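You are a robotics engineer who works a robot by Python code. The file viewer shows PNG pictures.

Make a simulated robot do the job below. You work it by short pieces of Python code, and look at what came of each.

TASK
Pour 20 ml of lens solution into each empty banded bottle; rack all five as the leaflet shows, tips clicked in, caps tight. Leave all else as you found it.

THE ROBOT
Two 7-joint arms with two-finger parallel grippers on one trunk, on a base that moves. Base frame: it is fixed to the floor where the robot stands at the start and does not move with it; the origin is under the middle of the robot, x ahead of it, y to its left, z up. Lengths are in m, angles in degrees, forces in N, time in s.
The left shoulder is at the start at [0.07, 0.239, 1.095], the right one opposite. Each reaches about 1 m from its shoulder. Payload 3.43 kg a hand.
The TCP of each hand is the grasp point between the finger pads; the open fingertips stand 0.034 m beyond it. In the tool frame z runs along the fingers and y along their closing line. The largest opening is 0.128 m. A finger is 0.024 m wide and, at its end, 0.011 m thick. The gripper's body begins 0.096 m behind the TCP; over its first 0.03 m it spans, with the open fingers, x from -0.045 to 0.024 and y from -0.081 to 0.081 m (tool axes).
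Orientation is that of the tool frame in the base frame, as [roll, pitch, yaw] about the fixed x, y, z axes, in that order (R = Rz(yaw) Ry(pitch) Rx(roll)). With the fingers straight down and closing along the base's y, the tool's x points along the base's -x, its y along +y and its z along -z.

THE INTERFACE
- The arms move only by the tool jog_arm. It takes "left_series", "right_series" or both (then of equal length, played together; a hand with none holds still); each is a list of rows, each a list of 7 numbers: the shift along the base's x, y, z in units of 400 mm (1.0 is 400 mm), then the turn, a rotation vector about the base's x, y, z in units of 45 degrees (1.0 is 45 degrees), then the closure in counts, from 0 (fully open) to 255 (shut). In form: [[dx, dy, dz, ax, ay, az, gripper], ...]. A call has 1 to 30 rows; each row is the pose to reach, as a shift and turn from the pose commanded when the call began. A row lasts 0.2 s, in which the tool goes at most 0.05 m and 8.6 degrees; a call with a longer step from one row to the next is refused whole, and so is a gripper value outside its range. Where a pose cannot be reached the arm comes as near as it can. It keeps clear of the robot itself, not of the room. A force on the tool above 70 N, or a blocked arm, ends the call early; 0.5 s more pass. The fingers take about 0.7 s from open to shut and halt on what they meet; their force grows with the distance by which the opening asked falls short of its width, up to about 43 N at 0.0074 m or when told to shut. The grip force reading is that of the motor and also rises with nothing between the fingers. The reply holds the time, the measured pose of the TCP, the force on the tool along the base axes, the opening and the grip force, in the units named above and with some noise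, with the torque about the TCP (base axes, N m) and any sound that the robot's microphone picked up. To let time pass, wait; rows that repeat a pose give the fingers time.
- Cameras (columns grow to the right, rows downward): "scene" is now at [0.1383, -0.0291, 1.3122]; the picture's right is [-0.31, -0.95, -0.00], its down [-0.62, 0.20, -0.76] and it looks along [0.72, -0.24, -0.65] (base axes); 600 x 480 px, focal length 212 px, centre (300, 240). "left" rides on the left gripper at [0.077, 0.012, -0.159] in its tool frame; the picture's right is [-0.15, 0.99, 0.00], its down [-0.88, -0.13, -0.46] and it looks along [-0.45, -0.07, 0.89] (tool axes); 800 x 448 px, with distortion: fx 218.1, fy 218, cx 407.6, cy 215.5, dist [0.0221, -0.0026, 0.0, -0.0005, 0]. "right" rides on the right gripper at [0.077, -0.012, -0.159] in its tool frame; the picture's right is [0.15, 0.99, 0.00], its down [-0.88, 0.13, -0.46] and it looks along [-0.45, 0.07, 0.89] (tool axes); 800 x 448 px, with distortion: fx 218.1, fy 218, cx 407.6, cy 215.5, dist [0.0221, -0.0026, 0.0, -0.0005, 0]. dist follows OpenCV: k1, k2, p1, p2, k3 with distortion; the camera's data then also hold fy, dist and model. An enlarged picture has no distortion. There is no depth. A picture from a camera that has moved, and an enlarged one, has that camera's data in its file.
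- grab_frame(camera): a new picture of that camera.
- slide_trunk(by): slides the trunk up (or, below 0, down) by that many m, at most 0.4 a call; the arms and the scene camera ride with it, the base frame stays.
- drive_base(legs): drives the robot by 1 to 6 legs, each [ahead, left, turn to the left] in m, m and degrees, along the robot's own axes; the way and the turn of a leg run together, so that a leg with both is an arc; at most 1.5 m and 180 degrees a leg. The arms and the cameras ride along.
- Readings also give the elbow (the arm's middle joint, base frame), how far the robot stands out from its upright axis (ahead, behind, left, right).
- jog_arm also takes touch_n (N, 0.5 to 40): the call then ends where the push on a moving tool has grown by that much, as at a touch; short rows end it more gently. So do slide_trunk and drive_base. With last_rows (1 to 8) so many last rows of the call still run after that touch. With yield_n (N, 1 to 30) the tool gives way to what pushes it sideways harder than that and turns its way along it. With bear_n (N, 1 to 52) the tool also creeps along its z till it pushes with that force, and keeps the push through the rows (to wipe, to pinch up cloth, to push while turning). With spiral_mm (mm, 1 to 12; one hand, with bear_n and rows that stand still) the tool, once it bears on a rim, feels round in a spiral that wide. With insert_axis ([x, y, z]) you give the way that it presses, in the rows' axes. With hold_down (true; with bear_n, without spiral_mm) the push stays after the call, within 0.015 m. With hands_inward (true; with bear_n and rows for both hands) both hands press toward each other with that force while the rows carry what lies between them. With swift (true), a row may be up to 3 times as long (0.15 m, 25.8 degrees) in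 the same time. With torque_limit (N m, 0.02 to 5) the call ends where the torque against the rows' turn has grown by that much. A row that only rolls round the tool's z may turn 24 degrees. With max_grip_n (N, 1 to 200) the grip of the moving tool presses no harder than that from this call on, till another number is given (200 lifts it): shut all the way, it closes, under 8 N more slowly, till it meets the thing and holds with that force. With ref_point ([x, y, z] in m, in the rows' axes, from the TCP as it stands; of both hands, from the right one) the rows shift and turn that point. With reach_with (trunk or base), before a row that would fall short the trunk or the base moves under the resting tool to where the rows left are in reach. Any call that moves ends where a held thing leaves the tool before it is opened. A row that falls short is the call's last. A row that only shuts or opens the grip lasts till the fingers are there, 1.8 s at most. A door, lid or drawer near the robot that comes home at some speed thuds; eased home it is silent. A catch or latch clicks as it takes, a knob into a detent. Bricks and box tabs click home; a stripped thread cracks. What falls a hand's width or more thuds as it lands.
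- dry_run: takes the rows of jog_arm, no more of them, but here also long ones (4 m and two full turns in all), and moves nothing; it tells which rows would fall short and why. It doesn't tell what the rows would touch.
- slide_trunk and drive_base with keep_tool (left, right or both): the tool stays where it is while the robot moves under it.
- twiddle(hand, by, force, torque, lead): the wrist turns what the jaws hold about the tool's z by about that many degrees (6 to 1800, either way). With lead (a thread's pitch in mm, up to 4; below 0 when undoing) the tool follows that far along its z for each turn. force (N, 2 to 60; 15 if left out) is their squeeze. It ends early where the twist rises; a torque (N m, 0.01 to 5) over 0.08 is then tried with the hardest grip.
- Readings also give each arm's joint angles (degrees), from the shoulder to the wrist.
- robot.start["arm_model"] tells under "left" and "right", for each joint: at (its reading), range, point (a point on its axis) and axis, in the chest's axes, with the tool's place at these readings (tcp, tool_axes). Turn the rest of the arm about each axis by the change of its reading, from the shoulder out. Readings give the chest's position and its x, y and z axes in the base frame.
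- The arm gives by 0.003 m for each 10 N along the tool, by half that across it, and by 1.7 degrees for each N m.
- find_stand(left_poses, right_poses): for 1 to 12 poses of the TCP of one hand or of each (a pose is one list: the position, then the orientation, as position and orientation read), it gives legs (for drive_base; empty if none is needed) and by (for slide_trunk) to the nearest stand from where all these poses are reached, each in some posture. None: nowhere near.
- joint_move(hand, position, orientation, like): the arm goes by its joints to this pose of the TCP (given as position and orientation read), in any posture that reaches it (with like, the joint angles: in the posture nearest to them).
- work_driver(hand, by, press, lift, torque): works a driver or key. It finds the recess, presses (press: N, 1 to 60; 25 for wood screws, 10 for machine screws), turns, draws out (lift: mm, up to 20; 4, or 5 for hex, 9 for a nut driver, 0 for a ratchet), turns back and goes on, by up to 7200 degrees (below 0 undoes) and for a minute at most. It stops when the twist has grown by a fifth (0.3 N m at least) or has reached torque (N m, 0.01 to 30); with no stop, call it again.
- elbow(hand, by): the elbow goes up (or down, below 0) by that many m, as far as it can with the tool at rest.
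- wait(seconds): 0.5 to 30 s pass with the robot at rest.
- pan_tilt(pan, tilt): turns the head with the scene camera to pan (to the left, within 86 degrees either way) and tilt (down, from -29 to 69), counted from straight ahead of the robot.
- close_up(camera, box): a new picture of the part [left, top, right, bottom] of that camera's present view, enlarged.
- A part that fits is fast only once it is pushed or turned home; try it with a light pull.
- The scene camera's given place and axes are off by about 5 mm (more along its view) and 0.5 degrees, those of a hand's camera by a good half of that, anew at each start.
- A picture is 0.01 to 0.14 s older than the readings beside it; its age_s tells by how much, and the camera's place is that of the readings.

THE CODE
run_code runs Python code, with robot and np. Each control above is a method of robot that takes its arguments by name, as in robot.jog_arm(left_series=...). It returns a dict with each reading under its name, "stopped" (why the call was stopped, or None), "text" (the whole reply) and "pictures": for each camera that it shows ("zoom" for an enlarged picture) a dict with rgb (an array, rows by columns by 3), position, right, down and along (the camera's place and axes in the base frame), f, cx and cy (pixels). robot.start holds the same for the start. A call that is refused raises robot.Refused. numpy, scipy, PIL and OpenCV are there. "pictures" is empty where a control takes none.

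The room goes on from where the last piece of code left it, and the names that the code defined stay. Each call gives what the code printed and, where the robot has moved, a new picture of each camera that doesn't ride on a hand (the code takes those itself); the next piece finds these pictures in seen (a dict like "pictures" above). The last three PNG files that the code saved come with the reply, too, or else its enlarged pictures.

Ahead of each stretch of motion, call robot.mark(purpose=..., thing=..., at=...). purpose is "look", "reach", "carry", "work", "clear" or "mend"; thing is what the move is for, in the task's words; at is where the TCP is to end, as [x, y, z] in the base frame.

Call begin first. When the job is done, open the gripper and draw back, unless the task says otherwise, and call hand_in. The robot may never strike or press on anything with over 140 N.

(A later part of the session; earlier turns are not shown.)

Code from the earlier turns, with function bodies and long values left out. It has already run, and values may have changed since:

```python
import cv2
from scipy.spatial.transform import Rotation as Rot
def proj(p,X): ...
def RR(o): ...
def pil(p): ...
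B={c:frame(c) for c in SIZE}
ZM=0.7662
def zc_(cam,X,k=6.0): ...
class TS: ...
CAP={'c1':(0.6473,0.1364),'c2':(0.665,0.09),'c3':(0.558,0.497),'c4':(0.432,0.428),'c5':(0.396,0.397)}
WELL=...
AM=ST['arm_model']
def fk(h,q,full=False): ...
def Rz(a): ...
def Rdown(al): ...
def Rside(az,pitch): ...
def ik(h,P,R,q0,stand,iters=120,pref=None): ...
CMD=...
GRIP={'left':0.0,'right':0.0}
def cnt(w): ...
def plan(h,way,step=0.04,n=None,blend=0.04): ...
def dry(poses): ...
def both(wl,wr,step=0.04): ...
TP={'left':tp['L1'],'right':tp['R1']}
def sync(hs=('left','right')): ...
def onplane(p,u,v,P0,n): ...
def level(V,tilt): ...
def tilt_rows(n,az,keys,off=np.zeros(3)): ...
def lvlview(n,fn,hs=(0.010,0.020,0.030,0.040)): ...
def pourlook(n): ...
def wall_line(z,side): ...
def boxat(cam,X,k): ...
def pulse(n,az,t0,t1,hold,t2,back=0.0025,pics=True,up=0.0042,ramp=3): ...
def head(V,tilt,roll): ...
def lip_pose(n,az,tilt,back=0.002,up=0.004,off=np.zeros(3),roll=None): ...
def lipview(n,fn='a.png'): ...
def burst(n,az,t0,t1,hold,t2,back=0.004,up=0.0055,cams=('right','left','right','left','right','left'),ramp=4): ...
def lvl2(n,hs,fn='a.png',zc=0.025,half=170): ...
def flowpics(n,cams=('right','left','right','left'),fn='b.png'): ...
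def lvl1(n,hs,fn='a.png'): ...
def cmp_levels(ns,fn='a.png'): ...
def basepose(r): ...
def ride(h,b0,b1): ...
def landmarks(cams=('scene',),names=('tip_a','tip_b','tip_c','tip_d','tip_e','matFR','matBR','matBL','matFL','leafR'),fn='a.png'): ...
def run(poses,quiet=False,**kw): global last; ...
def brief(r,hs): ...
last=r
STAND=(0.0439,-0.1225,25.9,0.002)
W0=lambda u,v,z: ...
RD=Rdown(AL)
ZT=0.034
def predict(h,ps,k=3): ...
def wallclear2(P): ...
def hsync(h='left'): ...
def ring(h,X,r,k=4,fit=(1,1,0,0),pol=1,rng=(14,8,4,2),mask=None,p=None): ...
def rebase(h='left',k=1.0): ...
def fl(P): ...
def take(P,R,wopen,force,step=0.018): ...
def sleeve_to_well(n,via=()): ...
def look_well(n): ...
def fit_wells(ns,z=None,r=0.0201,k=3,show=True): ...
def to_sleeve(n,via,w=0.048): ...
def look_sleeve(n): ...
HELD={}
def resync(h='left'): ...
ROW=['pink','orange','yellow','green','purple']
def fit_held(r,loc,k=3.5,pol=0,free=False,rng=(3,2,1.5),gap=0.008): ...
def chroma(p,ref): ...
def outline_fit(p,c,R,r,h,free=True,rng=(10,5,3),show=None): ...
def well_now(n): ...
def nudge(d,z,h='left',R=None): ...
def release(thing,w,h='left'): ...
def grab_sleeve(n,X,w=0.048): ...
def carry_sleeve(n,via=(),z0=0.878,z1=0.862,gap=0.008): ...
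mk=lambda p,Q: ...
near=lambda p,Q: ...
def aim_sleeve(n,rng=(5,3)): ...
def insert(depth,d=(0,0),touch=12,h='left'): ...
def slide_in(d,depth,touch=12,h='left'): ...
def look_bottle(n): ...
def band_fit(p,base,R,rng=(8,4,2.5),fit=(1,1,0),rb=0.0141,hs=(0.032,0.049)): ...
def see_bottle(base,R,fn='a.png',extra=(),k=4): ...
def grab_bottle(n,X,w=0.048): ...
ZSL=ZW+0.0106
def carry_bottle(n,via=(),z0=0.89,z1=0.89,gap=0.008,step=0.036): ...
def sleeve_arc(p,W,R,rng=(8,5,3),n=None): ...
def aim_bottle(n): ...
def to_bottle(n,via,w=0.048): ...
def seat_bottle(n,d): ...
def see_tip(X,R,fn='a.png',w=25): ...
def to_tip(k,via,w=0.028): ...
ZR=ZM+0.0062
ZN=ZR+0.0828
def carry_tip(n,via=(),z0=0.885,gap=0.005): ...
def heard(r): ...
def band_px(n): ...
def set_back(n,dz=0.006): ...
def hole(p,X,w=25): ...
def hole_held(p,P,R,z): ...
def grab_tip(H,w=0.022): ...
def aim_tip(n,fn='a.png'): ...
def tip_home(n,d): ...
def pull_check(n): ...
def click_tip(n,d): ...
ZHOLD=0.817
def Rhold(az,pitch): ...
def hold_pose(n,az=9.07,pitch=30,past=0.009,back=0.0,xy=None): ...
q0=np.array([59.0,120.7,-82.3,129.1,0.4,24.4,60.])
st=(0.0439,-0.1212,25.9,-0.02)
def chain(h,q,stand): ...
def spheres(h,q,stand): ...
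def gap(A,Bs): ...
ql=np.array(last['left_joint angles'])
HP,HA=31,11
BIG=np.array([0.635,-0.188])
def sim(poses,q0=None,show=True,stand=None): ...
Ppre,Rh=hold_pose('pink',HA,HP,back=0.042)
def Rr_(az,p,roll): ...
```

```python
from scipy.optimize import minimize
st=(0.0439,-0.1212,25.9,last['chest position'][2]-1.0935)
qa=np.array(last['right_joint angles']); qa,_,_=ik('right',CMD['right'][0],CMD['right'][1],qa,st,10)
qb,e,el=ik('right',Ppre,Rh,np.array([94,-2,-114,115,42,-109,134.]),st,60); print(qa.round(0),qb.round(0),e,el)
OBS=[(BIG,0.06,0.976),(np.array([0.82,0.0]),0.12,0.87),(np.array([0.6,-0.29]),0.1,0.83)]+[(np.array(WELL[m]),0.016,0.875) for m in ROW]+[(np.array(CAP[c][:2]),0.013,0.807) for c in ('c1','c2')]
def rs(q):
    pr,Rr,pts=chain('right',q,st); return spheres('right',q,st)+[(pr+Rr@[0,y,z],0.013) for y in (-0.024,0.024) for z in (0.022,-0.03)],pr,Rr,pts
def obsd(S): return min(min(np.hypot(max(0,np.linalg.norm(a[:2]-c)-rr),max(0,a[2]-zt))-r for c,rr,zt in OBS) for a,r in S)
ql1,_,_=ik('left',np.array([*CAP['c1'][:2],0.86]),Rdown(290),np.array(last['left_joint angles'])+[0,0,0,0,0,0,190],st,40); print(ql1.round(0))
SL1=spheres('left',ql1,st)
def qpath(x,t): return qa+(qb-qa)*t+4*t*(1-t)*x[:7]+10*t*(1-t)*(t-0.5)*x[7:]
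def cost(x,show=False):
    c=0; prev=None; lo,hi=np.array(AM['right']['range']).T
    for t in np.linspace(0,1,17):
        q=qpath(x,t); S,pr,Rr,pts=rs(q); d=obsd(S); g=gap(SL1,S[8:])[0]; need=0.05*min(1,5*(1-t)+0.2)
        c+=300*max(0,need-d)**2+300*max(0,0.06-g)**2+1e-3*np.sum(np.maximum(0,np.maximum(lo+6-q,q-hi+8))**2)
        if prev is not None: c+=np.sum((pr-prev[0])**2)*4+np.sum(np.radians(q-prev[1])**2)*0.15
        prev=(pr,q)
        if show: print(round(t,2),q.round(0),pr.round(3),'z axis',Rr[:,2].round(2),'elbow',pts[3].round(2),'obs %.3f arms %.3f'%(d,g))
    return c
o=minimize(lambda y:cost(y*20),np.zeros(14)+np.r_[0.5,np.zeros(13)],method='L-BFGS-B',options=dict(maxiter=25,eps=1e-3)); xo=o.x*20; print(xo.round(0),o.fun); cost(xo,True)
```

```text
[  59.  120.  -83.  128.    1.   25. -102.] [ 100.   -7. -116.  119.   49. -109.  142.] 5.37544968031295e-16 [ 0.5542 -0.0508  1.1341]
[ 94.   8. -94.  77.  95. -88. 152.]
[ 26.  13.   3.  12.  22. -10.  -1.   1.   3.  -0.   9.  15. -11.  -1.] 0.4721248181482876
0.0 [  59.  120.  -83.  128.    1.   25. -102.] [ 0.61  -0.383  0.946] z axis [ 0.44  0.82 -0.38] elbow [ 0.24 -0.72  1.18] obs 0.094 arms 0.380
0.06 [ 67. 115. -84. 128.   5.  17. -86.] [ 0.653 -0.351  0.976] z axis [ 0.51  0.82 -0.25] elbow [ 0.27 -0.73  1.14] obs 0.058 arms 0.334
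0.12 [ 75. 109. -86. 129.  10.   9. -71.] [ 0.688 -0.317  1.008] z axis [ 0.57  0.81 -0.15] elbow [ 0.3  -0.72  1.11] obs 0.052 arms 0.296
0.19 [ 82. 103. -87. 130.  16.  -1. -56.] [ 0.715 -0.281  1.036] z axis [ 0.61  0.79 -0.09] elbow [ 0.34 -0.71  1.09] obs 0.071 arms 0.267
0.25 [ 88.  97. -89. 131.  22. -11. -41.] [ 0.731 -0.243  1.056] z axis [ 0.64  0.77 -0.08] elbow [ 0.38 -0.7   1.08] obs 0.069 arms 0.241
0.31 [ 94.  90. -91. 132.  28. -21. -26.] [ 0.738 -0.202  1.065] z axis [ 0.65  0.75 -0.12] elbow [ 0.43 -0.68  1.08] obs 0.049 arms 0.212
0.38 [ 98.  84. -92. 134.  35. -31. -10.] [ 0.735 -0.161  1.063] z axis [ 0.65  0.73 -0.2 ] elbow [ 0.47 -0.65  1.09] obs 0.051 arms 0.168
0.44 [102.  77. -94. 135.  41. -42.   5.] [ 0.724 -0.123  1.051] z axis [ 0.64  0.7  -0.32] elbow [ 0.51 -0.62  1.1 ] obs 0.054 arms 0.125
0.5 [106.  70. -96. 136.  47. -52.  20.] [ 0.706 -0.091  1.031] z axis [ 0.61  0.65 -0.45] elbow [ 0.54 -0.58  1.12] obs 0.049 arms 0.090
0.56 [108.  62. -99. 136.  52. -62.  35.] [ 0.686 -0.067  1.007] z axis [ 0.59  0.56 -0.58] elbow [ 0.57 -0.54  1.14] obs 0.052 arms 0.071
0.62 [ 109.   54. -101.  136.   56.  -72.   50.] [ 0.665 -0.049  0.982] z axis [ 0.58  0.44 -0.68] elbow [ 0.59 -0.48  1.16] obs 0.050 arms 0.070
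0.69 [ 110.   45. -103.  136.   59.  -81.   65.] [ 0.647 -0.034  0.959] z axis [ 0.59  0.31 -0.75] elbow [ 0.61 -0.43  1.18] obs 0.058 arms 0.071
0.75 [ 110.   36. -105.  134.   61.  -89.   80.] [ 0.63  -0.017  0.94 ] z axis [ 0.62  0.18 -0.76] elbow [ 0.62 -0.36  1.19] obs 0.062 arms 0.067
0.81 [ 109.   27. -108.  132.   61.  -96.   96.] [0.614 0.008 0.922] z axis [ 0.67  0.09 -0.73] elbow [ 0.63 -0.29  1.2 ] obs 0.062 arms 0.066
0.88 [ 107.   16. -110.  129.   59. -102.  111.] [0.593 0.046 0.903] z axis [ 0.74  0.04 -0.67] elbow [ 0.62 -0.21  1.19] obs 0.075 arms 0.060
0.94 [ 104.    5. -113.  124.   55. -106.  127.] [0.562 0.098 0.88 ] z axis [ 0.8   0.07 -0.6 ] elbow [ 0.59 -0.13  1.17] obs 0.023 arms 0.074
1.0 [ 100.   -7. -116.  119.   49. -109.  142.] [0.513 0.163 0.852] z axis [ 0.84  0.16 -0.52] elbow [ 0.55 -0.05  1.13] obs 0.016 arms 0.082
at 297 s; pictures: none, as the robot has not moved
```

```python
Pfar,_=hold_pose('pink',HA,HP,back=0.062)
qb,e,el=ik('right',Pfar,Rh,qb,st,40)
o=minimize(lambda y:cost(y*20),xo/20,method='L-BFGS-B',options=dict(maxiter=15,eps=1e-3)); xo=o.x*20; print(xo.round(0),o.fun)
def rway(t0,t1,g,n=8):
    out=[]
    for t in np.linspace(t0,t1,n+1)[1:]:
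        pr,Rr,_=chain('right',qpath(xo,t),st); out.append((pr,Rr,g,0.03))
    return out
CG=0.017; ZC=ZM+0.0375; CH=0.0375
A1=292.
wrA=rway(0,0.5,cnt(0.045))
P=CMD['left'][0]-[0,0,0.005]; c=np.array(CAP['c1'][:2])
wlA=[(np.array([P[0],P[1],0.925]),RD,cnt(0.03),0.02),(np.array([0.60,0.16,0.925]),Rdown(160),cnt(0.04),0.04),(np.array([*c,0.885]),Rdown(255),cnt(0.044),0.03),(np.array([*c,ZC+ZT+0.006]),Rdown(A1),cnt(0.044))]
print(len(plan('left',wlA,0.048)),len(plan('right',wrA,0.048)))
pa=both(wlA,wrA,0.048); qA=sim(pa)
sv_={h:[CMD[h][0].copy(),CMD[h][1].copy()] for h in CMD}; sg_=dict(GRIP)
for h in pa: CMD[h]=[pa[h][-1][0],pa[h][-1][1]]
wrB=rway(0.5,1,cnt(0.0345))+[(Ppre,Rh,cnt(0.0345))]
hov=np.array([*WELL['pink'],0.8734+0.006+0.0545])
wlB=[(np.array([*c,0.90]),Rdown(A1),255,0.03),(np.array([0.61,0.155,0.948]),Rdown(A1),255,0.03),(hov+[0,0,0.014],Rdown(A1),255,0.012),(hov,Rdown(A1),255)]
pb=both(wlB,wrB,0.048); qB=sim(pb,qA)
CMD.update(sv_); GRIP.update(sg_)
```

```text
[ 24.  14.   4.  12.  23.  -8.  -1.   1.   1.   1.   6.  17. -11.  -1.] 0.4696688748278045
27 21
2 R [ 62. 118. -83. 128.   5.  22. -95.] elbow [ 0.25 -0.72  1.16] L [ 98.  19. -88.  93.  98. -94. -22.] gap 0.359 big 0.069
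5 R [ 67. 113. -82. 129.  16.  14. -86.] elbow [ 0.28 -0.73  1.13] L [101.  17. -93.  90. 100. -90.   1.] gap 0.359 big 0.043
8 R [ 73. 107. -83. 130.  27.   6. -77.] elbow [ 0.31 -0.72  1.11] L [102.  15. -96.  87. 102. -88.  23.] gap 0.359 big 0.062
11 R [ 88. 102. -91. 132.  37.  -4. -67.] elbow [ 0.35 -0.71  1.08] L [102.  13. -97.  85. 103. -87.  46.] gap 0.359 big 0.062
14 R [ 103.   96. -102.  133.   32.  -13.  -43.] elbow [ 0.39 -0.7   1.07] L [102.  11. -98.  82. 102. -86.  70.] gap 0.359 big 0.054
17 R [102.  90. -98. 134.  32. -22. -20.] elbow [ 0.43 -0.68  1.08] L [101.  10. -99.  79. 102. -85.  93.] gap 0.301 big 0.047
20 R [ 98.  83. -91. 135.  39. -33.  -5.] elbow [ 0.47 -0.65  1.09] L [100.   8. -99.  77. 101. -85. 116.] gap 0.223 big 0.047
23 R [ 96.  75. -86. 136.  46. -45.   9.] elbow [ 0.52 -0.61  1.09] L [  98.    8. -100.   77.  100.  -83.  140.] gap 0.172 big 0.043
26 R [ 94.  70. -83. 136.  51. -53.  17.] elbow [ 0.54 -0.58  1.09] L [  97.    8. -101.   77.   99.  -82.  154.] gap 0.157 big 0.048
rows 27 worst: arms 0.157 big bottle 0.043 wall 0.149 ik 0.0000
2 R [ 94.  63. -81. 136.  55. -65.  30.] elbow [ 0.57 -0.54  1.1 ] L [ 98.   8. -99.  77. 100. -84. 154.] gap 0.125 big 0.052
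5 R [ 95.  47. -83. 136.  61. -86.  57.] elbow [ 0.62 -0.43  1.11] L [102.   9. -99.  78. 103. -86. 154.] gap 0.085 big 0.063
8 R [  99.   27.  -96.  132.   62. -103.   92.] elbow [ 0.64 -0.28  1.14] L [106.  12. -99.  83. 106. -86. 155.] gap 0.074 big 0.107
11 R [ 102.    2. -110.  125.   56. -110.  130.] elbow [ 0.59 -0.11  1.15] L [ 109.   17. -101.   91.  108.  -85.  157.] gap 0.084 big 0.118
14 R [ 100.   -7. -116.  119.   50. -109.  142.] elbow [ 0.55 -0.05  1.14] L [ 109.   18. -104.   94.  108.  -82.  158.] gap 0.057 big 0.128
rows 15 worst: arms 0.054 big bottle 0.049 wall 0.160 ik 0.0000
at 297 s; pictures: none, as the robot has not moved
```

```python
set_back('pink',0.005)
P=CMD['left'][0]; wlA[0]=(np.array([P[0],P[1],0.925]),RD,cnt(0.026),0.02)
pa=both(wlA,wrA,0.048); dry(pa)
```

```text
t 297.5
 left P [0.5668 0.1771 0.8955] dP(mm) [-1.   1.2 -0.6] dR [-0.2 -0.1 -0.1] F [0.0, -0.2, 0.8] T [-0.04, -0.05, 0.01] w 0.0106 gf 28.0 q [90, 20, -81, 96, 91, -99, -32] elbow uvz [0.42 0.31 1.08]
left hand would fall short: row 25, 26, 27 (row 25: joint 7 at its end (1 is at the shoulder); short by 0.001 m and 40.0 degrees; another posture of the arm reaches the last pose; with reach_with the robot looks for a place from which the rows are in reach)
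at 298 s; pictures: scene
```

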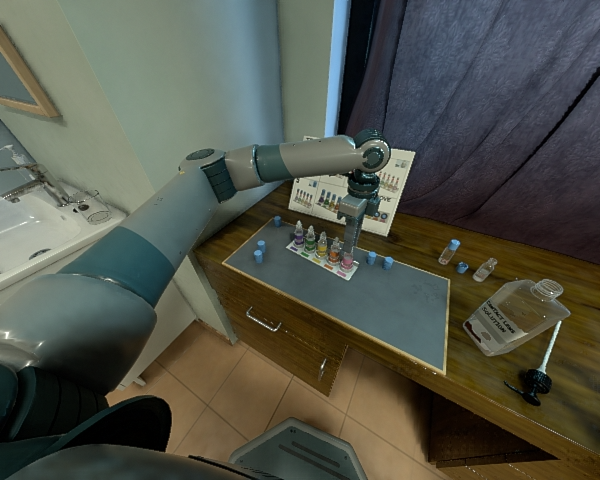

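```python
def rows(h,poses):
    P0,R0=CMD[h]; out=[]; prev=np.zeros(3)
    for P,R,g in poses:
        v=np.degrees(Rot.from_matrix(R@R0.T).as_rotvec()); a=np.linalg.norm(v)
        if a>1e-6: v=min((v*(a+k*360)/a for k in (-2,-1,0,1)),key=lambda w:np.linalg.norm(w-prev))
        elif np.linalg.norm(prev)>180: v=prev/np.linalg.norm(prev)*360
        prev=v; out.append([*map(float,(P-P0)/0.4),*map(float,v/45),float(np.clip(g,0,255))])
    return out
dry(pa)
# the whole of the right hand's way, with the left's, in long rows
sub=lambda L,k:L[k-1::k]+[L[-1]]
full={h:sub(pa[h],3)+sub(pb[h],2) for h in pa}; dry(full)
```

```text
every row is in reach
every row is in reach
at 298 s; pictures: scene
```

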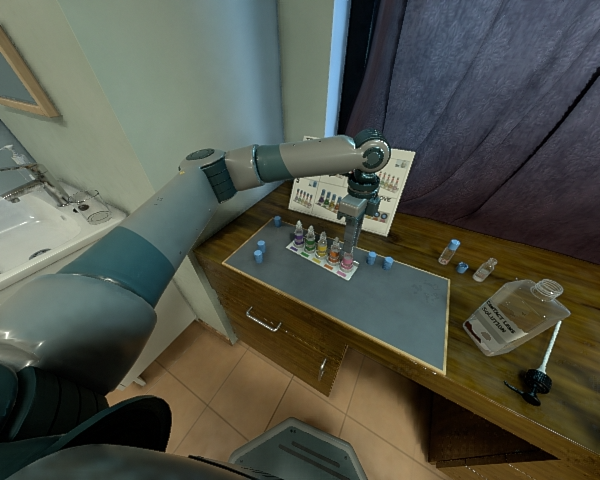

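```python
robot.mark(purpose='reach',thing='blue screw cap',at=fl([*c,ZC+ZT-CG]))
r=run(pa)
def see_cap(k,fn='a.png'):
    P,R=hsync(); X=np.array([*CAP[k][:2],ZC]); p=zc_('left',X-[0,0,0.018],5); Rv=CMD['left'][1]
    x,e,_=outline_fit(p,X,Rv,0.012,CH,False,(22,12,5,3))
    print('cap top in tool',(R.T@(x-P)*1000).round(1),round(e,2),'shift',((x-X)*1000).round(1))
    t=TS(1,150,2.8); t.add(p,x-[0,0,0.018],[(x,0.012),(x-[0,0,CH],0.012)]); t.save(fn); return x
X=see_cap('c1')
```

```text
t 304.2
 left P [0.6474 0.1352 0.8468] dP(mm) [ 0.7 -0.9  0.7] dR [0.1 0.1 0. ] F [1.0, -0.3, 0.3] T [0.0, 0.01, -0.01] w 0.0433 gf 0.1 q [88, 9, -85, 78, 87, -94, 155] elbow uvz [0.45 0.22 1.06]
 right P [ 0.6949 -0.0828  1.0289] dP(mm) [ 1.8  1.6 -0.6] dR [-0.1  0.1  0.2] F [0.5, 0.6, 0.3] T [0.04, 0.0, 0.02] w 0.0456 gf 0.0 q [112, 69, -103, 136, 48, -48, 24] elbow uvz [ 0.36 -0.71  1.14]
cap top in tool [-0.5 -0.3 40.5] 0.13 shift [0.9 0.2 0. ]
at 304 s; pictures: scene, a.png
```

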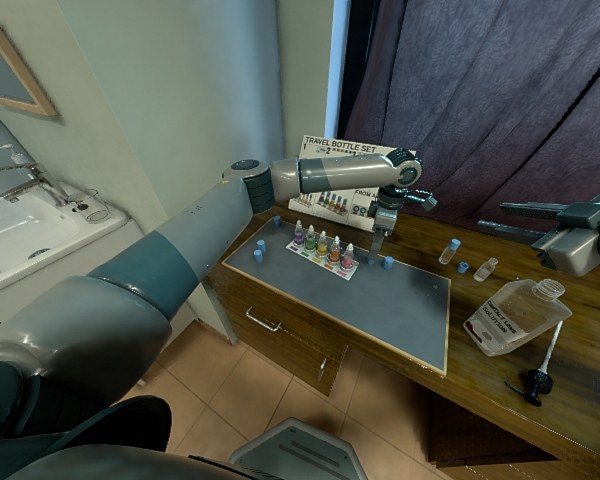

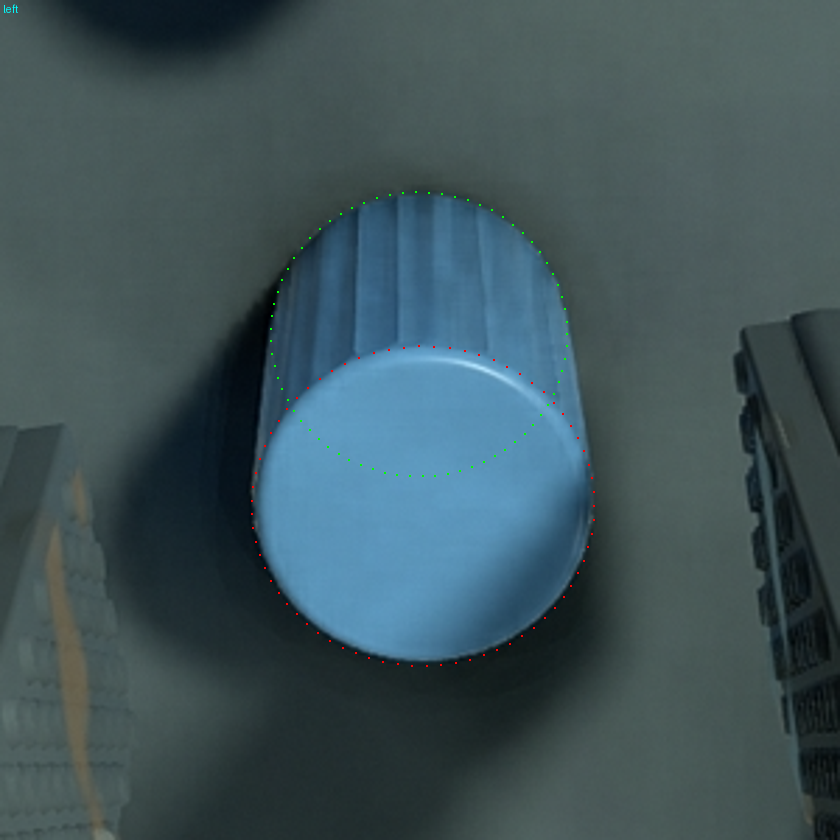

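```python
def held_cap(fn='a.png',rng=(8,4,2.5)):
    P,R=TP['left']; X=P+R@HELD['cap']; p=zc_('left',X+R[:,2]*0.018,5)
    x,e,_=outline_fit(p,X,R,0.012,CH,False,rng); l=R.T@(x-P)
    if fn: t=TS(1,150,2.8); t.add(p,x+R[:,2]*0.018,[(x,0.012),(x+R[:,2]*CH,0.012)]); t.save(fn)
    return l,e
def grab_cap(X,w=0.036):
    resync(); Rv=CMD['left'][1]; take(X+[0,0,ZT-CG],Rv,w,200); P,R=hsync(); resync()
    HELD['cap']=np.array([0,0,P[2]-ZC]); l,e=held_cap(rng=(16,8,4,2.5)); HELD['cap']=l; print('cap top in tool',(l*1000).round(2),round(e,2))
    return last['left_gripper_width']
w=grab_cap(X)
```

```text
t 305.9
 left P [0.6459 0.1359 0.8214] dP(mm) [-1.7 -0.4 -1.7] dR [0.3 0.3 0.1] F [0.09, 0.07, 0.18] T [0.02, 0.0, 0.02] w 0.0225 gf 42.4 q [86, 9, -85, 78, 85, -93, 155] elbow uvz [0.45 0.23 1.05]
cap top in tool [ 0.34 -0.23 15.59] 0.56
at 306 s; pictures: scene, a.png
```

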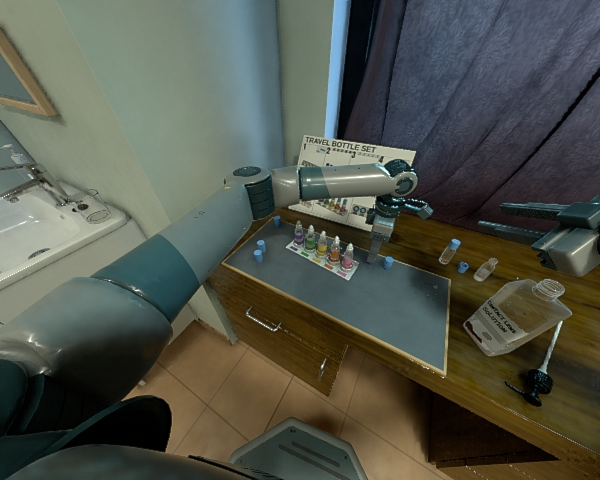

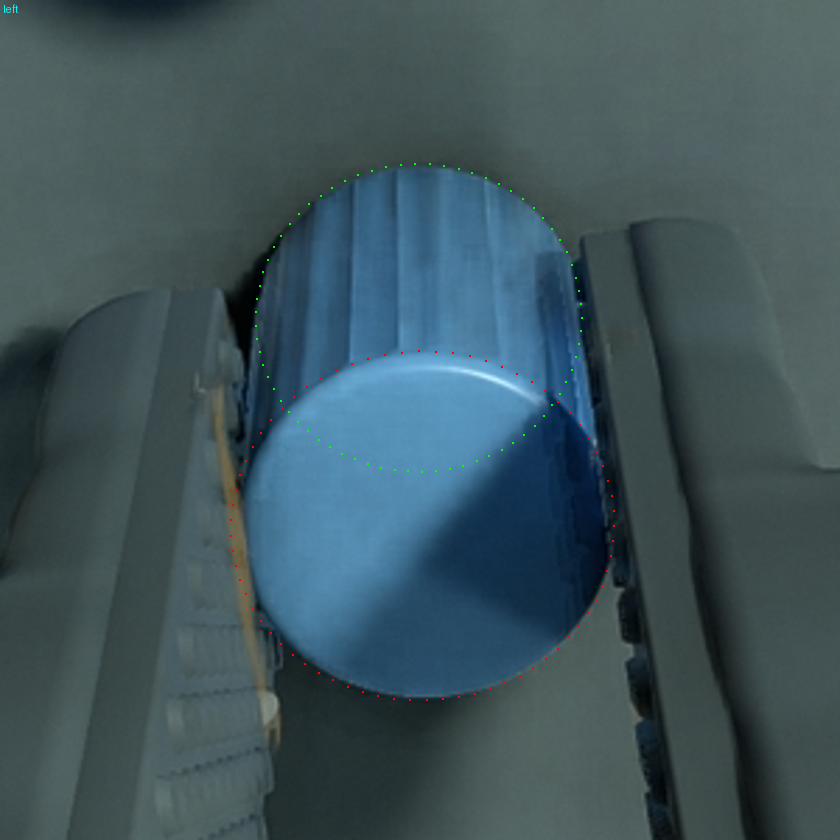

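```python
ZTIP=ZN+0.0158
hsync('right'); resync('right')
R1=CMD['left'][1]; hov=np.array([*WELL['pink'],ZTIP+0.006+CH])-R1@HELD['cap']; P0=CMD['left'][0]
wlB=[(np.array([P0[0],P0[1],0.90]),R1,255,0.03),(np.array([0.612,0.154,0.946]),R1,255,0.03),(hov+[0,0,0.013],R1,255,0.012),(hov,R1,255)]
wrB=rway(0.5,1,cnt(0.0345))+[(Ppre,Rh,cnt(0.0345))]
n=18; pb={'left':plan('left',wlB,n=n),'right':plan('right',wrB,n=n)}; sim(pb); dry(pb)
```

```text
2 R [106.  64. -96. 136.  53. -57.  32.] elbow [ 0.56 -0.55  1.13] L [ 89.   8. -88.  77.  89. -91. 155.] gap 0.135 big 0.052
5 R [103.  53. -93. 136.  60. -74.  51.] elbow [ 0.6  -0.47  1.14] L [ 94.   8. -91.  77.  94. -91. 154.] gap 0.094 big 0.056
8 R [103.  38. -95. 135.  63. -91.  76.] elbow [ 0.63 -0.37  1.15] L [ 99.  10. -93.  79.  99. -90. 155.] gap 0.078 big 0.078
11 R [ 105.   19. -105.  130.   63. -102.  107.] elbow [ 0.62 -0.23  1.17] L [104.  13. -96.  84. 104. -89. 156.] gap 0.070 big 0.129
14 R [ 104.   -1. -113.  124.   57. -107.  136.] elbow [ 0.57 -0.09  1.17] L [107.  17. -99.  91. 107. -86. 158.] gap 0.077 big 0.138
17 R [ 101.   -7. -117.  119.   51. -108.  143.] elbow [ 0.55 -0.05  1.14] L [ 108.   19. -102.   94.  107.  -83.  158.] gap 0.057 big 0.135
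rows 18 worst: arms 0.055 big bottle 0.049 wall 0.158 ik 0.0000
every row is in reach
at 306 s; pictures: scene
```

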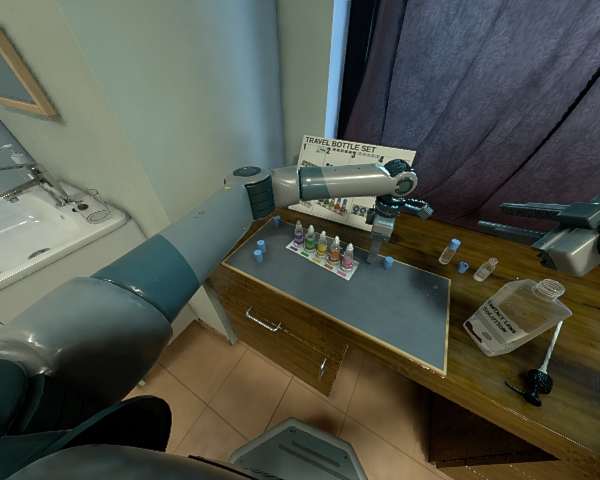

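```python
def fingerpts(P,R,w):
    return np.array([P+R@[x,s*(w/2+y),z] for s in (-1,1) for x in (-0.012,0.012) for y in (0,0.011) for z in (0.034,0.015,-0.002)]+[P+R@[x,s*(w/2+y),z] for s in (-1,1) for x in (-0.012,0.012) for y in (0,0.017) for z in (-0.002,-0.03,-0.06,-0.096)])
def clear_rack(ps):
    out=[]
    for P,R,g in ps:
        Q=fingerpts(P,R,0.128*(1-g/255)); out.append(min(np.hypot(np.maximum(0,np.linalg.norm(Q[:,:2]-WELL[m],axis=1)-0.014),np.maximum(0,Q[:,2]-0.885)).min() for m in ROW))
    return np.round(out,3)
cl=clear_rack(pb['right']); print(cl)
if cl.min()>0.009 and cl[:-3].min()>0.02:
    robot.mark(purpose='carry',thing='cap onto the pink bottle, the right hand coming to steady the bottle',at=fl(hov))
    r=run(pb); sync()
    pil(B['right']['rgb']).save('b.png') if False else None
    q=zc_('right',np.array([*WELL['pink'],0.84]),2.2); t=TS(1,220,2); t.add(q,np.array([*WELL['pink'],0.84]),[((*WELL[m],ZR+h),0.0141) for m in ('pink','orange') for h in (0.032,0.049)]); t.save('b.png')
    q=zc_('left',np.array([*WELL['pink'],0.86]),4); t=TS(1,200,2.2); t.add(q,np.array([*WELL['pink'],0.86]),[((*WELL['pink'],ZN+0.0015),0.0088),((*WELL['pink'],ZR+0.049),0.0141)]); t.save('a.png')
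```

```text
[0.256 0.247 0.233 0.217 0.2   0.184 0.17  0.157 0.144 0.13  0.111 0.087 0.061 0.034 0.011 0.018 0.02  0.014]
at 306 s; pictures: none, as the robot has not moved
```

```python
nrm=np.array([np.cos(np.radians(9.07)),np.sin(np.radians(9.07)),0])
wrB=rway(0.5,1,cnt(0.0345)); off=[0,0,0,0.004,0.012,0.022,0.024,0.008]
wrB=[(w[0]-nrm*o_,)+w[1:] for w,o_ in zip(wrB,off)]+[(Ppre,Rh,cnt(0.0345))]
pb={'left':plan('left',wlB,n=n),'right':plan('right',wrB,n=n)}; sim(pb,show=False); cl=clear_rack(pb['right']); print(cl)
txt=robot.dry_run(**{h+'_series':rows(h,p) for h,p in pb.items()})['text']; print(txt)
def look_pair(m):
    X=np.array([*WELL[m],0.84]); q=zc_('right',X,2.2); t=TS(1,220,2); t.add(q,X,[((*WELL[m],ZR+h),0.0141) for h in (0.032,0.049)]); t.save('b.png')
    X=np.array([*WELL[m],0.86]); q=zc_('left',X,4); t=TS(1,200,2.2); t.add(q,X,[((*WELL[m],ZN+0.0015),0.0088),((*WELL[m],ZR+0.049),0.0141)]); t.save('a.png')
if cl.min()>0.012 and cl[:-2].min()>0.02 and 'every row' in txt:
    robot.mark(purpose='carry',thing='cap onto the pink bottle, the right hand coming to steady the bottle',at=fl(hov))
    r=run(pb); sync(); look_pair('pink')
```

```text
rows 18 worst: arms 0.054 big bottle 0.049 wall 0.158 ik 0.0000
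[0.256 0.247 0.232 0.216 0.199 0.184 0.169 0.156 0.142 0.128 0.11  0.088 0.063 0.039 0.026 0.03  0.021 0.014]
every row is in reach
t 310.7
 left P [0.5696 0.1743 0.9316] dP(mm) [ 0.7 -0.3 -0.9] dR [0.2 0.3 0.1] F [0.3, -1.3, 0.5] T [0.04, 0.0, 0.03] w 0.0225 gf 42.7 q [96, 19, -84, 94, 96, -98, 161] elbow uvz [0.43 0.3  1.12]
 right P [0.5111 0.1603 0.8529] dP(mm) [-1.8 -3.1  1.4] dR [-0.1 -0.1 -0.1] F [-0.1, -0.2, 0.0] T [0.01, -0.01, 0.01] w 0.0353 gf 0.1 q [107, -11, -120, 119, 55, -102, 149] elbow uvz [ 0.5  -0.18  1.18]
left TP [0.5692 0.1745 0.9325] minus cmd mm [ 0.3 -0.1 -0. ] deg [0.13 0.28 0.09]
right TP [0.5108 0.1608 0.853 ] minus cmd mm [-2.1 -2.7  1.4] deg [-0.09 -0.07 -0.05]
at 311 s; pictures: scene, b.png, a.png
```

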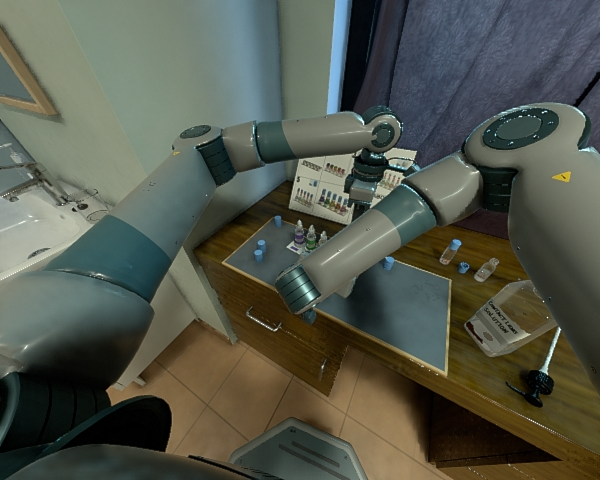

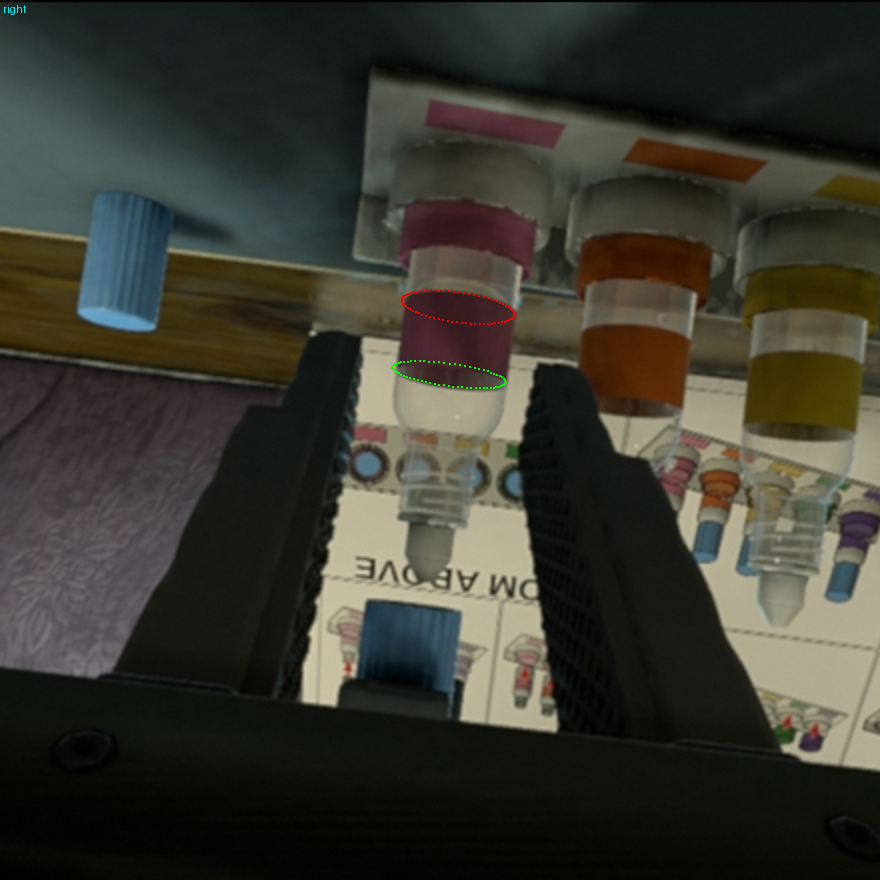

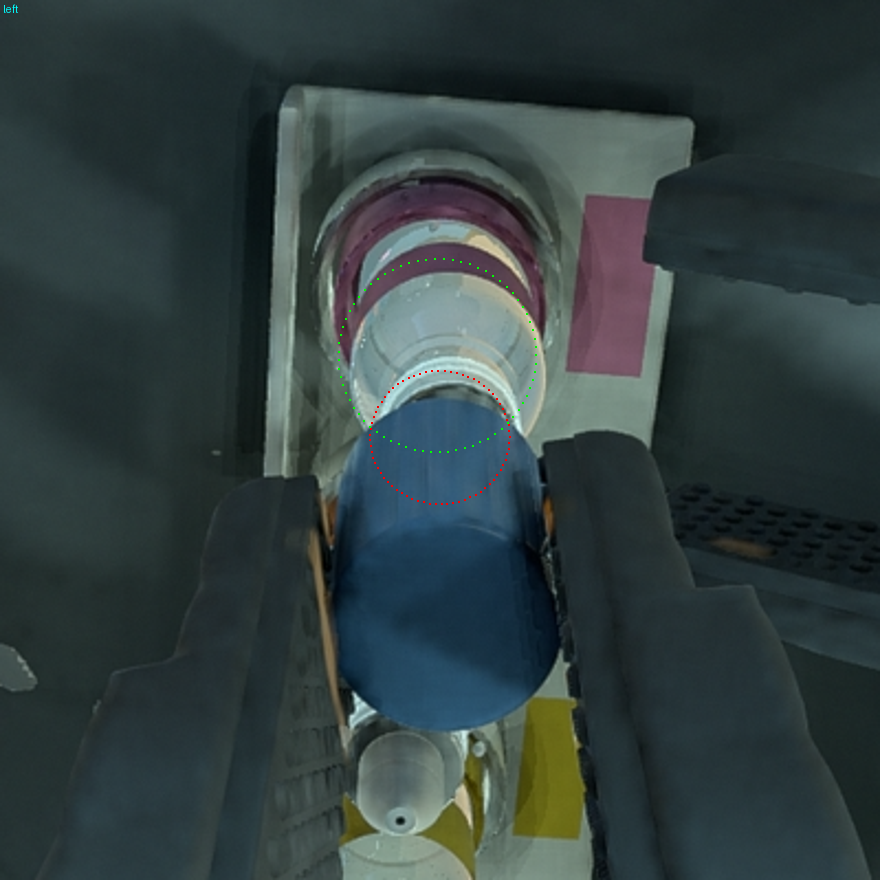

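```python
def side_fit(p,xy,z0,z1,r,rng=0.006,colour=True):
    "upright cylinder seen from the side: its centre along the line across the view, and its radius"
    im=np.asarray(p['rgb']).astype('float32')+4; v=np.array([*xy,0])-p['position']*[1,1,0]; v/=np.linalg.norm(v); lat=np.array([-v[1],v[0],0])
    s=np.arange(-r-rng,r+rng,0.0001); prof=[]
    for z in np.linspace(z0,z1,9):
        uv=proj(p,np.array([*xy,z])+np.outer(s,lat)).astype('float32'); prof.append(cv2.remap(im,uv[None,:,0],uv[None,:,1],cv2.INTER_LINEAR)[0])
    pr=np.median(prof,0); ch=pr/pr.sum(1,keepdims=True); mid=np.abs(s)<r*0.4
    if colour:
        ref=np.median(ch[mid],0); d=np.clip(np.linalg.norm(ch-ref,axis=1)/np.linalg.norm(ref-1/3),0,1); g=np.r_[np.zeros(3),d[6:]-d[:-6],np.zeros(3)]
        a=np.where(s<-r+rng,-g,-9); b=np.where(s>r-rng,g,-9)
    else:
        L=np.log(pr); g=np.r_[np.zeros(3),np.linalg.norm(L[6:]-L[:-6],axis=1),np.zeros(3)]; a=np.where(s<-r+rng,g,-9); b=np.where(s>r-rng,g,-9)
    S=a[:,None]+b[None,:]-((s[None,:]-s[:,None]-2*r)/0.0012)**2*0.1*max(a.max(),b.max()); i,j=np.unravel_index(S.argmax(),S.shape)
    c=(s[i]+s[j])/2; return np.array([*xy,0])+lat*c,(s[j]-s[i])/2,lat
def bottle_left(n):
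    P,R=TP['left']; base=np.array([*WELL[n],ZR]); p=zc_('left',base+[0,0,0.06],5)
    x,e=band_fit(p,base,CMD['left'][1],rng=(16,8,4,2.5)); return x,e,p
def bottle_right(n,xy=None):
    xy=WELL[n] if xy is None else xy; q=zc_('right',np.array([*xy,ZR+0.04]),4)
    c,r,lat=side_fit(q,xy,ZR+0.037,ZR+0.046,0.0141); return c,r,lat,q
xl,e,p=bottle_left('pink'); c,r_,lat,q=bottle_right('pink',xl[:2])
print('left cam',(xl[:2]-WELL['pink'])*1000,e,'right cam',(c[:2]-WELL['pink'])*1000,r_)
P,R=TP['right']; print('bottle axis in right tool',(R.T@(np.array([*c[:2],ZHOLD])-P)*1000).round(1))
co,ro,_,_=bottle_right('orange'); print('orange',(co[:2]-WELL['orange'])*1000,ro,(R.T@(np.array([*co[:2],ZHOLD])-P)*1000).round(1))
t=TS(2,150,2); t.add(q,np.array([*c[:2],ZR+0.04]),[((*c[:2],ZR+h),0.0141) for h in (0.032,0.049)]+[((*WELL['pink'],ZSL),0.0166)]); t.add(p,xl+[0,0,0.06],[(xl+[0,0,h],0.0141) for h in (0.032,0.049)]); t.save('a.png')
```

```text
left cam [ 0.1472 -1.9939] 9.450121185444261e-08 right cam [-0.4503  0.4851] 0.013849999999999918
bottle axis in right tool [ 0.2  2.9 69.6]
orange [ 0.1262 -0.2722] 0.01349999999999992 [-1.  48.  71.4]
at 311 s; pictures: a.png
```

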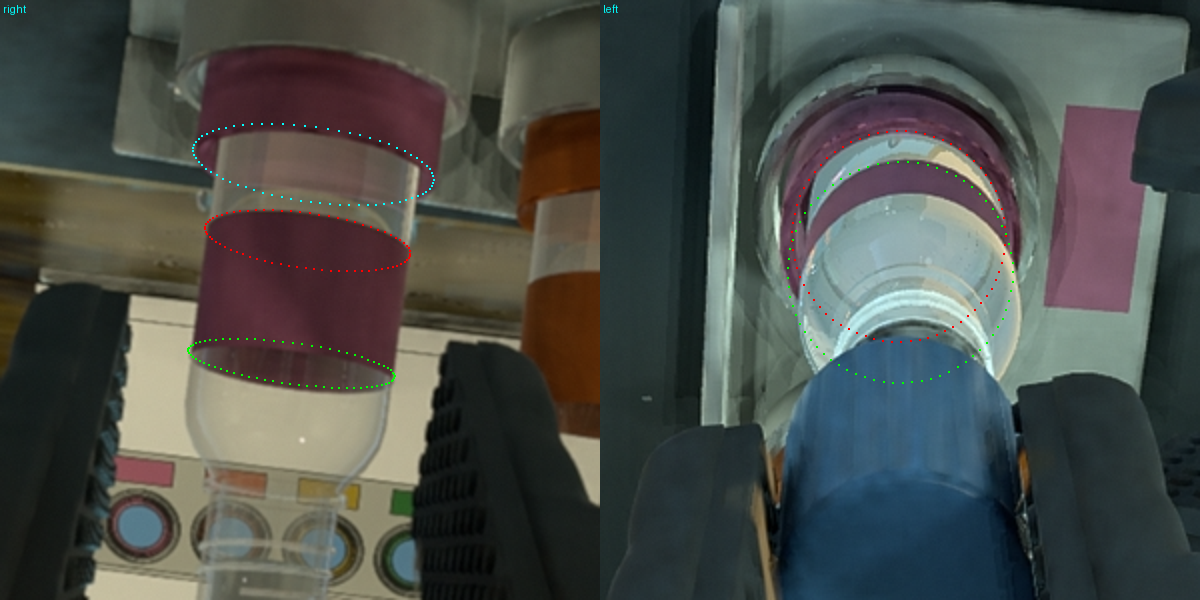

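```python
def slide_holder(n,c,bias=0.0):
    P,R=TP['right']; resync('right'); Rh=CMD['right'][1]; g=GRIP['right']
    T=np.array([*c[:2],ZHOLD])-Rh[:,2]*(ZT-0.009)+Rh[:,1]*bias; d=Rh.T@(T-P)
    robot.mark(purpose='reach',thing='%s bottle, to hold it for its cap'%n,at=fl(T))
    k=int(np.ceil(d[2]/0.0048)); ps=[]
    for i in range(k):
        f=(i+1)/k; s=min(1,(i+1)/2); ps.append((P+Rh@[d[0]*s,d[1]*s,d[2]*f],Rh,g))
    r=run({'right':ps},touch_n=5); hsync('right'); c2,r_,lat,q=bottle_right(n,c[:2]); P,R=TP['right']
    l=R.T@(np.array([*c2[:2],ZHOLD])-P); print('bottle axis in right tool',(l*1000).round(1),round(r_,4))
    X=np.array([*c2[:2],0.835]); q=zc_('right',X,2.5); t=TS(1,220,2); t.add(q,X,[((*c2[:2],ZR+h),0.0141) for h in (0.032,0.049)]); t.save('b.png')
    return r,l
r,l=slide_holder('pink',c,-0.0003)
```

```text
t 313.3
 right P [0.5515 0.1716 0.8287] dP(mm) [ 3.7  1.1 -1.2] dR [-0.1 -0.1 -0.1] F [-0.1, 0.3, -0.1] T [0.02, -0.02, -0.03] w 0.0353 gf 0.2 q [105, -9, -125, 114, 50, -98, 146] elbow uvz [ 0.51 -0.2   1.17]
bottle axis in right tool [ 1.5  0.2 22.7] 0.0134
at 313 s; pictures: scene, b.png
```

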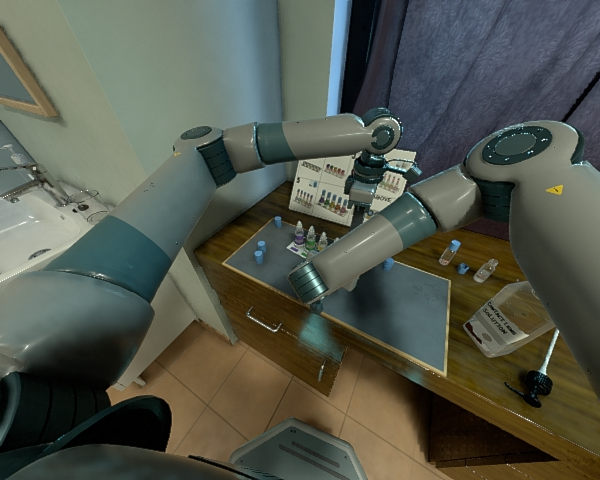

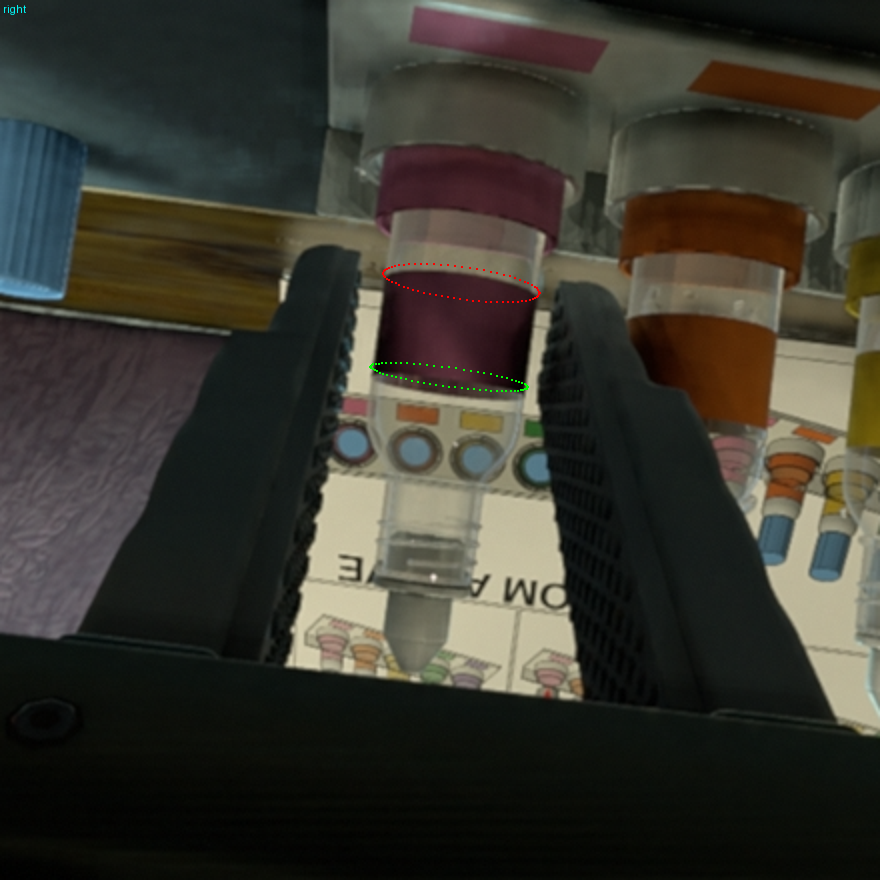

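```python
def hold_bottle():
    P,R=CMD['right']; return run({'right':[(P,R,255)]*2},max_grip_n=200)
r=hold_bottle(); sync()
def view_cap(n,M,fn='a.png'):
    P,R=TP['left']; top=P+R@HELD['cap']; bot=top+R[:,2]*CH
    p=zc_('left',np.array([*M[:2],0.86]),6); t=TS(2,130,3.2)
    t.add(p,np.array([*M[:2],0.858]),[((*M[:2],ZN+0.0012),0.0088),(bot,0.012),((*M[:2],ZR+0.049),0.0141),((*M[:2],ZR+0.068),0.0087)])
    q=zc_('right',np.array([*M[:2],0.858]),4.5); t.add(q,np.array([*M[:2],0.858]),[((*M[:2],ZN+0.0012),0.0088),(bot,0.012),((*M[:2],ZR+0.068),0.0087),((*M[:2],ZTIP),0.002)]); t.save(fn)
    return p,q,bot
c2,r_,lat,q=bottle_right('pink',c[:2]); print(c2,r_)
p,q,bot=view_cap('pink',c2); print(bot, (bot-c2)*1000)
```

```text
t 314.0
 right P [0.5506 0.1708 0.8294] dP(mm) [ 2.8  0.3 -0.5] dR [-0.1 -0.1  0.1] F [-0.05, -0.14, -0.13] T [0.03, -0.01, 0.03] w 0.0263 gf 42.8 q [105, -9, -125, 114, 50, -98, 146] elbow uvz [ 0.51 -0.2   1.17]
left TP [0.571  0.1738 0.9336] minus cmd mm [ 2.1 -0.8  1.2] deg [0.12 0.24 0.1 ]
right TP [0.5496 0.171  0.8293] minus cmd mm [ 1.8  0.6 -0.6] deg [-0.14 -0.05  0.07]
[0.5686 0.1756 0.    ] 0.013549999999999918
[0.5711 0.1737 0.8806] [  2.5231  -1.9276 880.5519]
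at 314 s; pictures: scene, a.png
```

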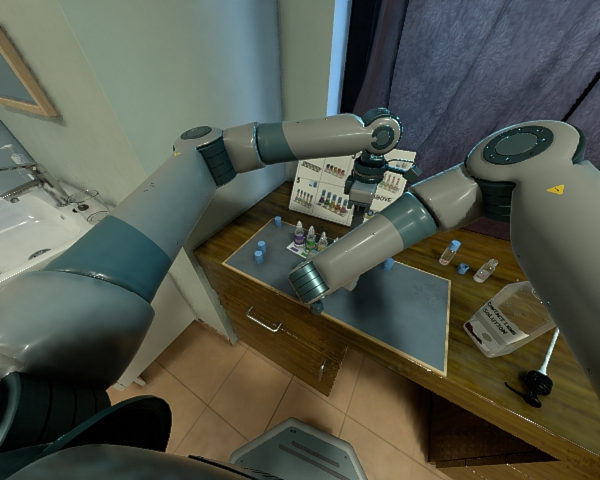

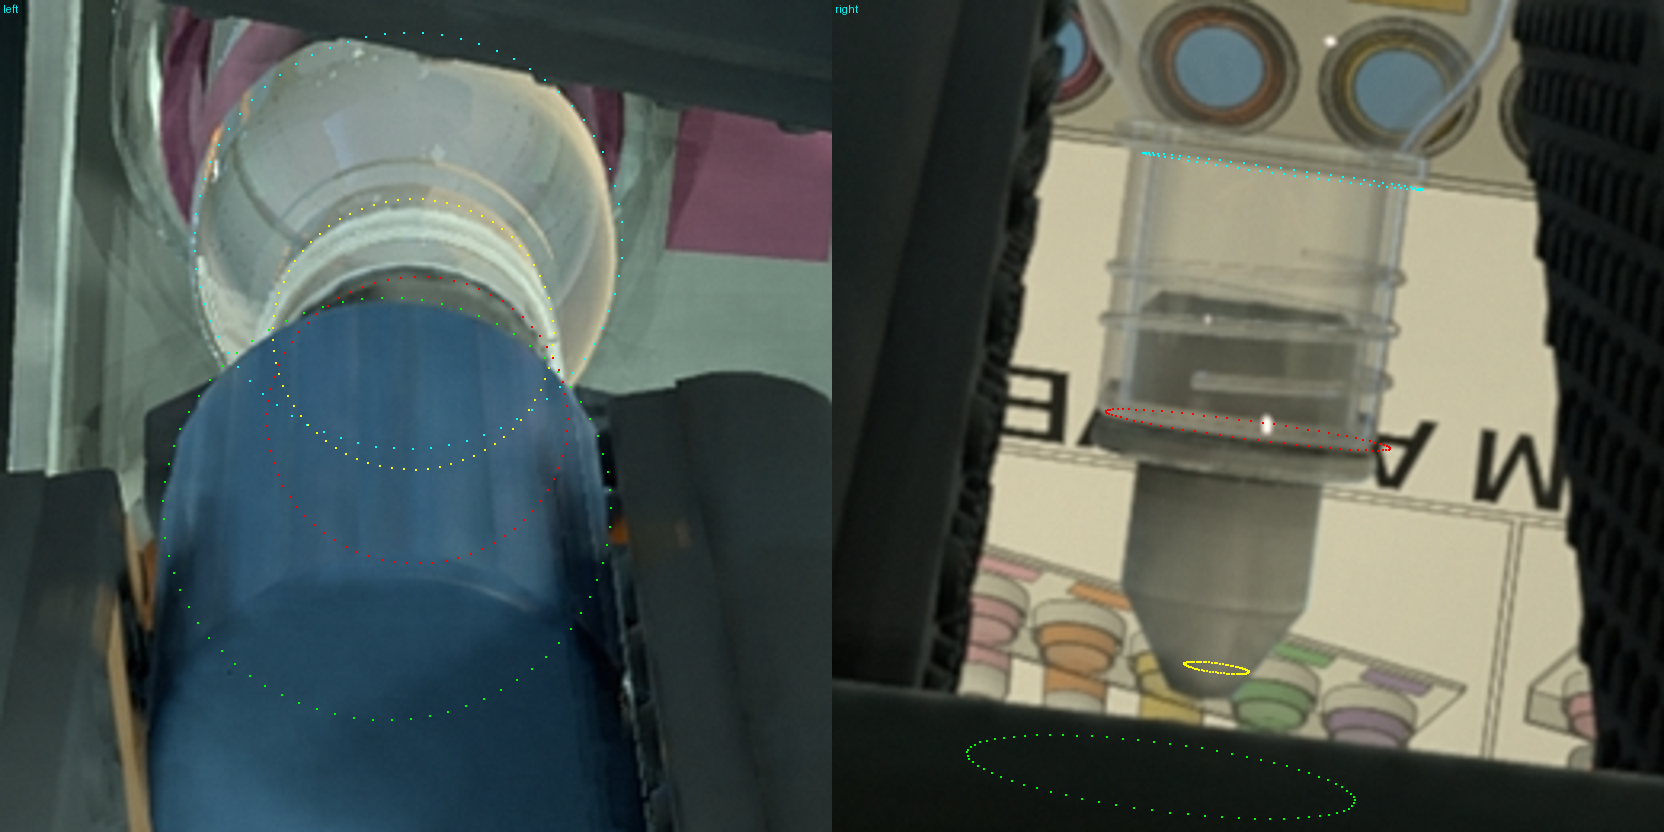

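```python
def cap_down(d,z_to,thing):
    P,R=TP['left']; botz=(P+R@(HELD['cap']+[0,0,CH]))[2]; P0,Rv=CMD['left']; P0=P0.copy(); dz=botz-z_to
    robot.mark(purpose='carry',thing=thing,at=fl(P0-[d[0],d[1],botz-0.848]))
    k=max(2,int(np.ceil(dz/0.0055))); ps=[(P0-[d[0]*min(1,(i+1)/1.5),d[1]*min(1,(i+1)/1.5),dz*(i+1)/k],Rv,255) for i in range(k)]
    return run({'left':ps})
def cap_side(n,xy,fn='a.png'):
    "cap against the neck, across the right camera's view"
    P,R=TP['left']; bot=P+R@(HELD['cap']+[0,0,CH]); q=zc_('right',np.array([*xy,0.856]),4.5)
    cc,rc,lat=side_fit(q,xy,bot[2]+0.003,min(bot[2]+0.008,0.873),0.012,0.005)
    cb,rb,_,_=bottle_right(n,xy); print('cap - bottle across the right view (mm)',round((cc-cb)@lat*1000,2),'r',round(rc,4),round(rb,4))
    return (cc-cb)@lat,lat,cb
r=cap_down(np.array([0.0024,-0.0021]),0.8645,'cap onto the pink bottle'); sync()
e,lat,cb=cap_side('pink',c2[:2]); p,q,bot=view_cap('pink',cb); print((bot-cb)*1000)
```

```text
t 315.0
 left P [0.568  0.1785 0.9167] dP(mm) [1.5 1.8 0.3] dR [0.2 0.3 0.1] F [-0.2, -0.7, 0.6] T [0.01, 0.02, 0.02] w 0.0225 gf 42.7 q [95, 20, -84, 95, 95, -97, 162] elbow uvz [0.42 0.3  1.11]
left TP [0.5685 0.1783 0.9171] minus cmd mm [2.  1.6 0.7] deg [0.09 0.25 0.04]
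right TP [0.5496 0.1711 0.8292] minus cmd mm [ 1.8  0.7 -0.6] deg [-0.15  0.    0.06]
cap - bottle across the right view (mm) 1.35 r 0.0117 0.0136
[  0.0584   2.4383 864.0158]
at 315 s; pictures: scene, a.png
```

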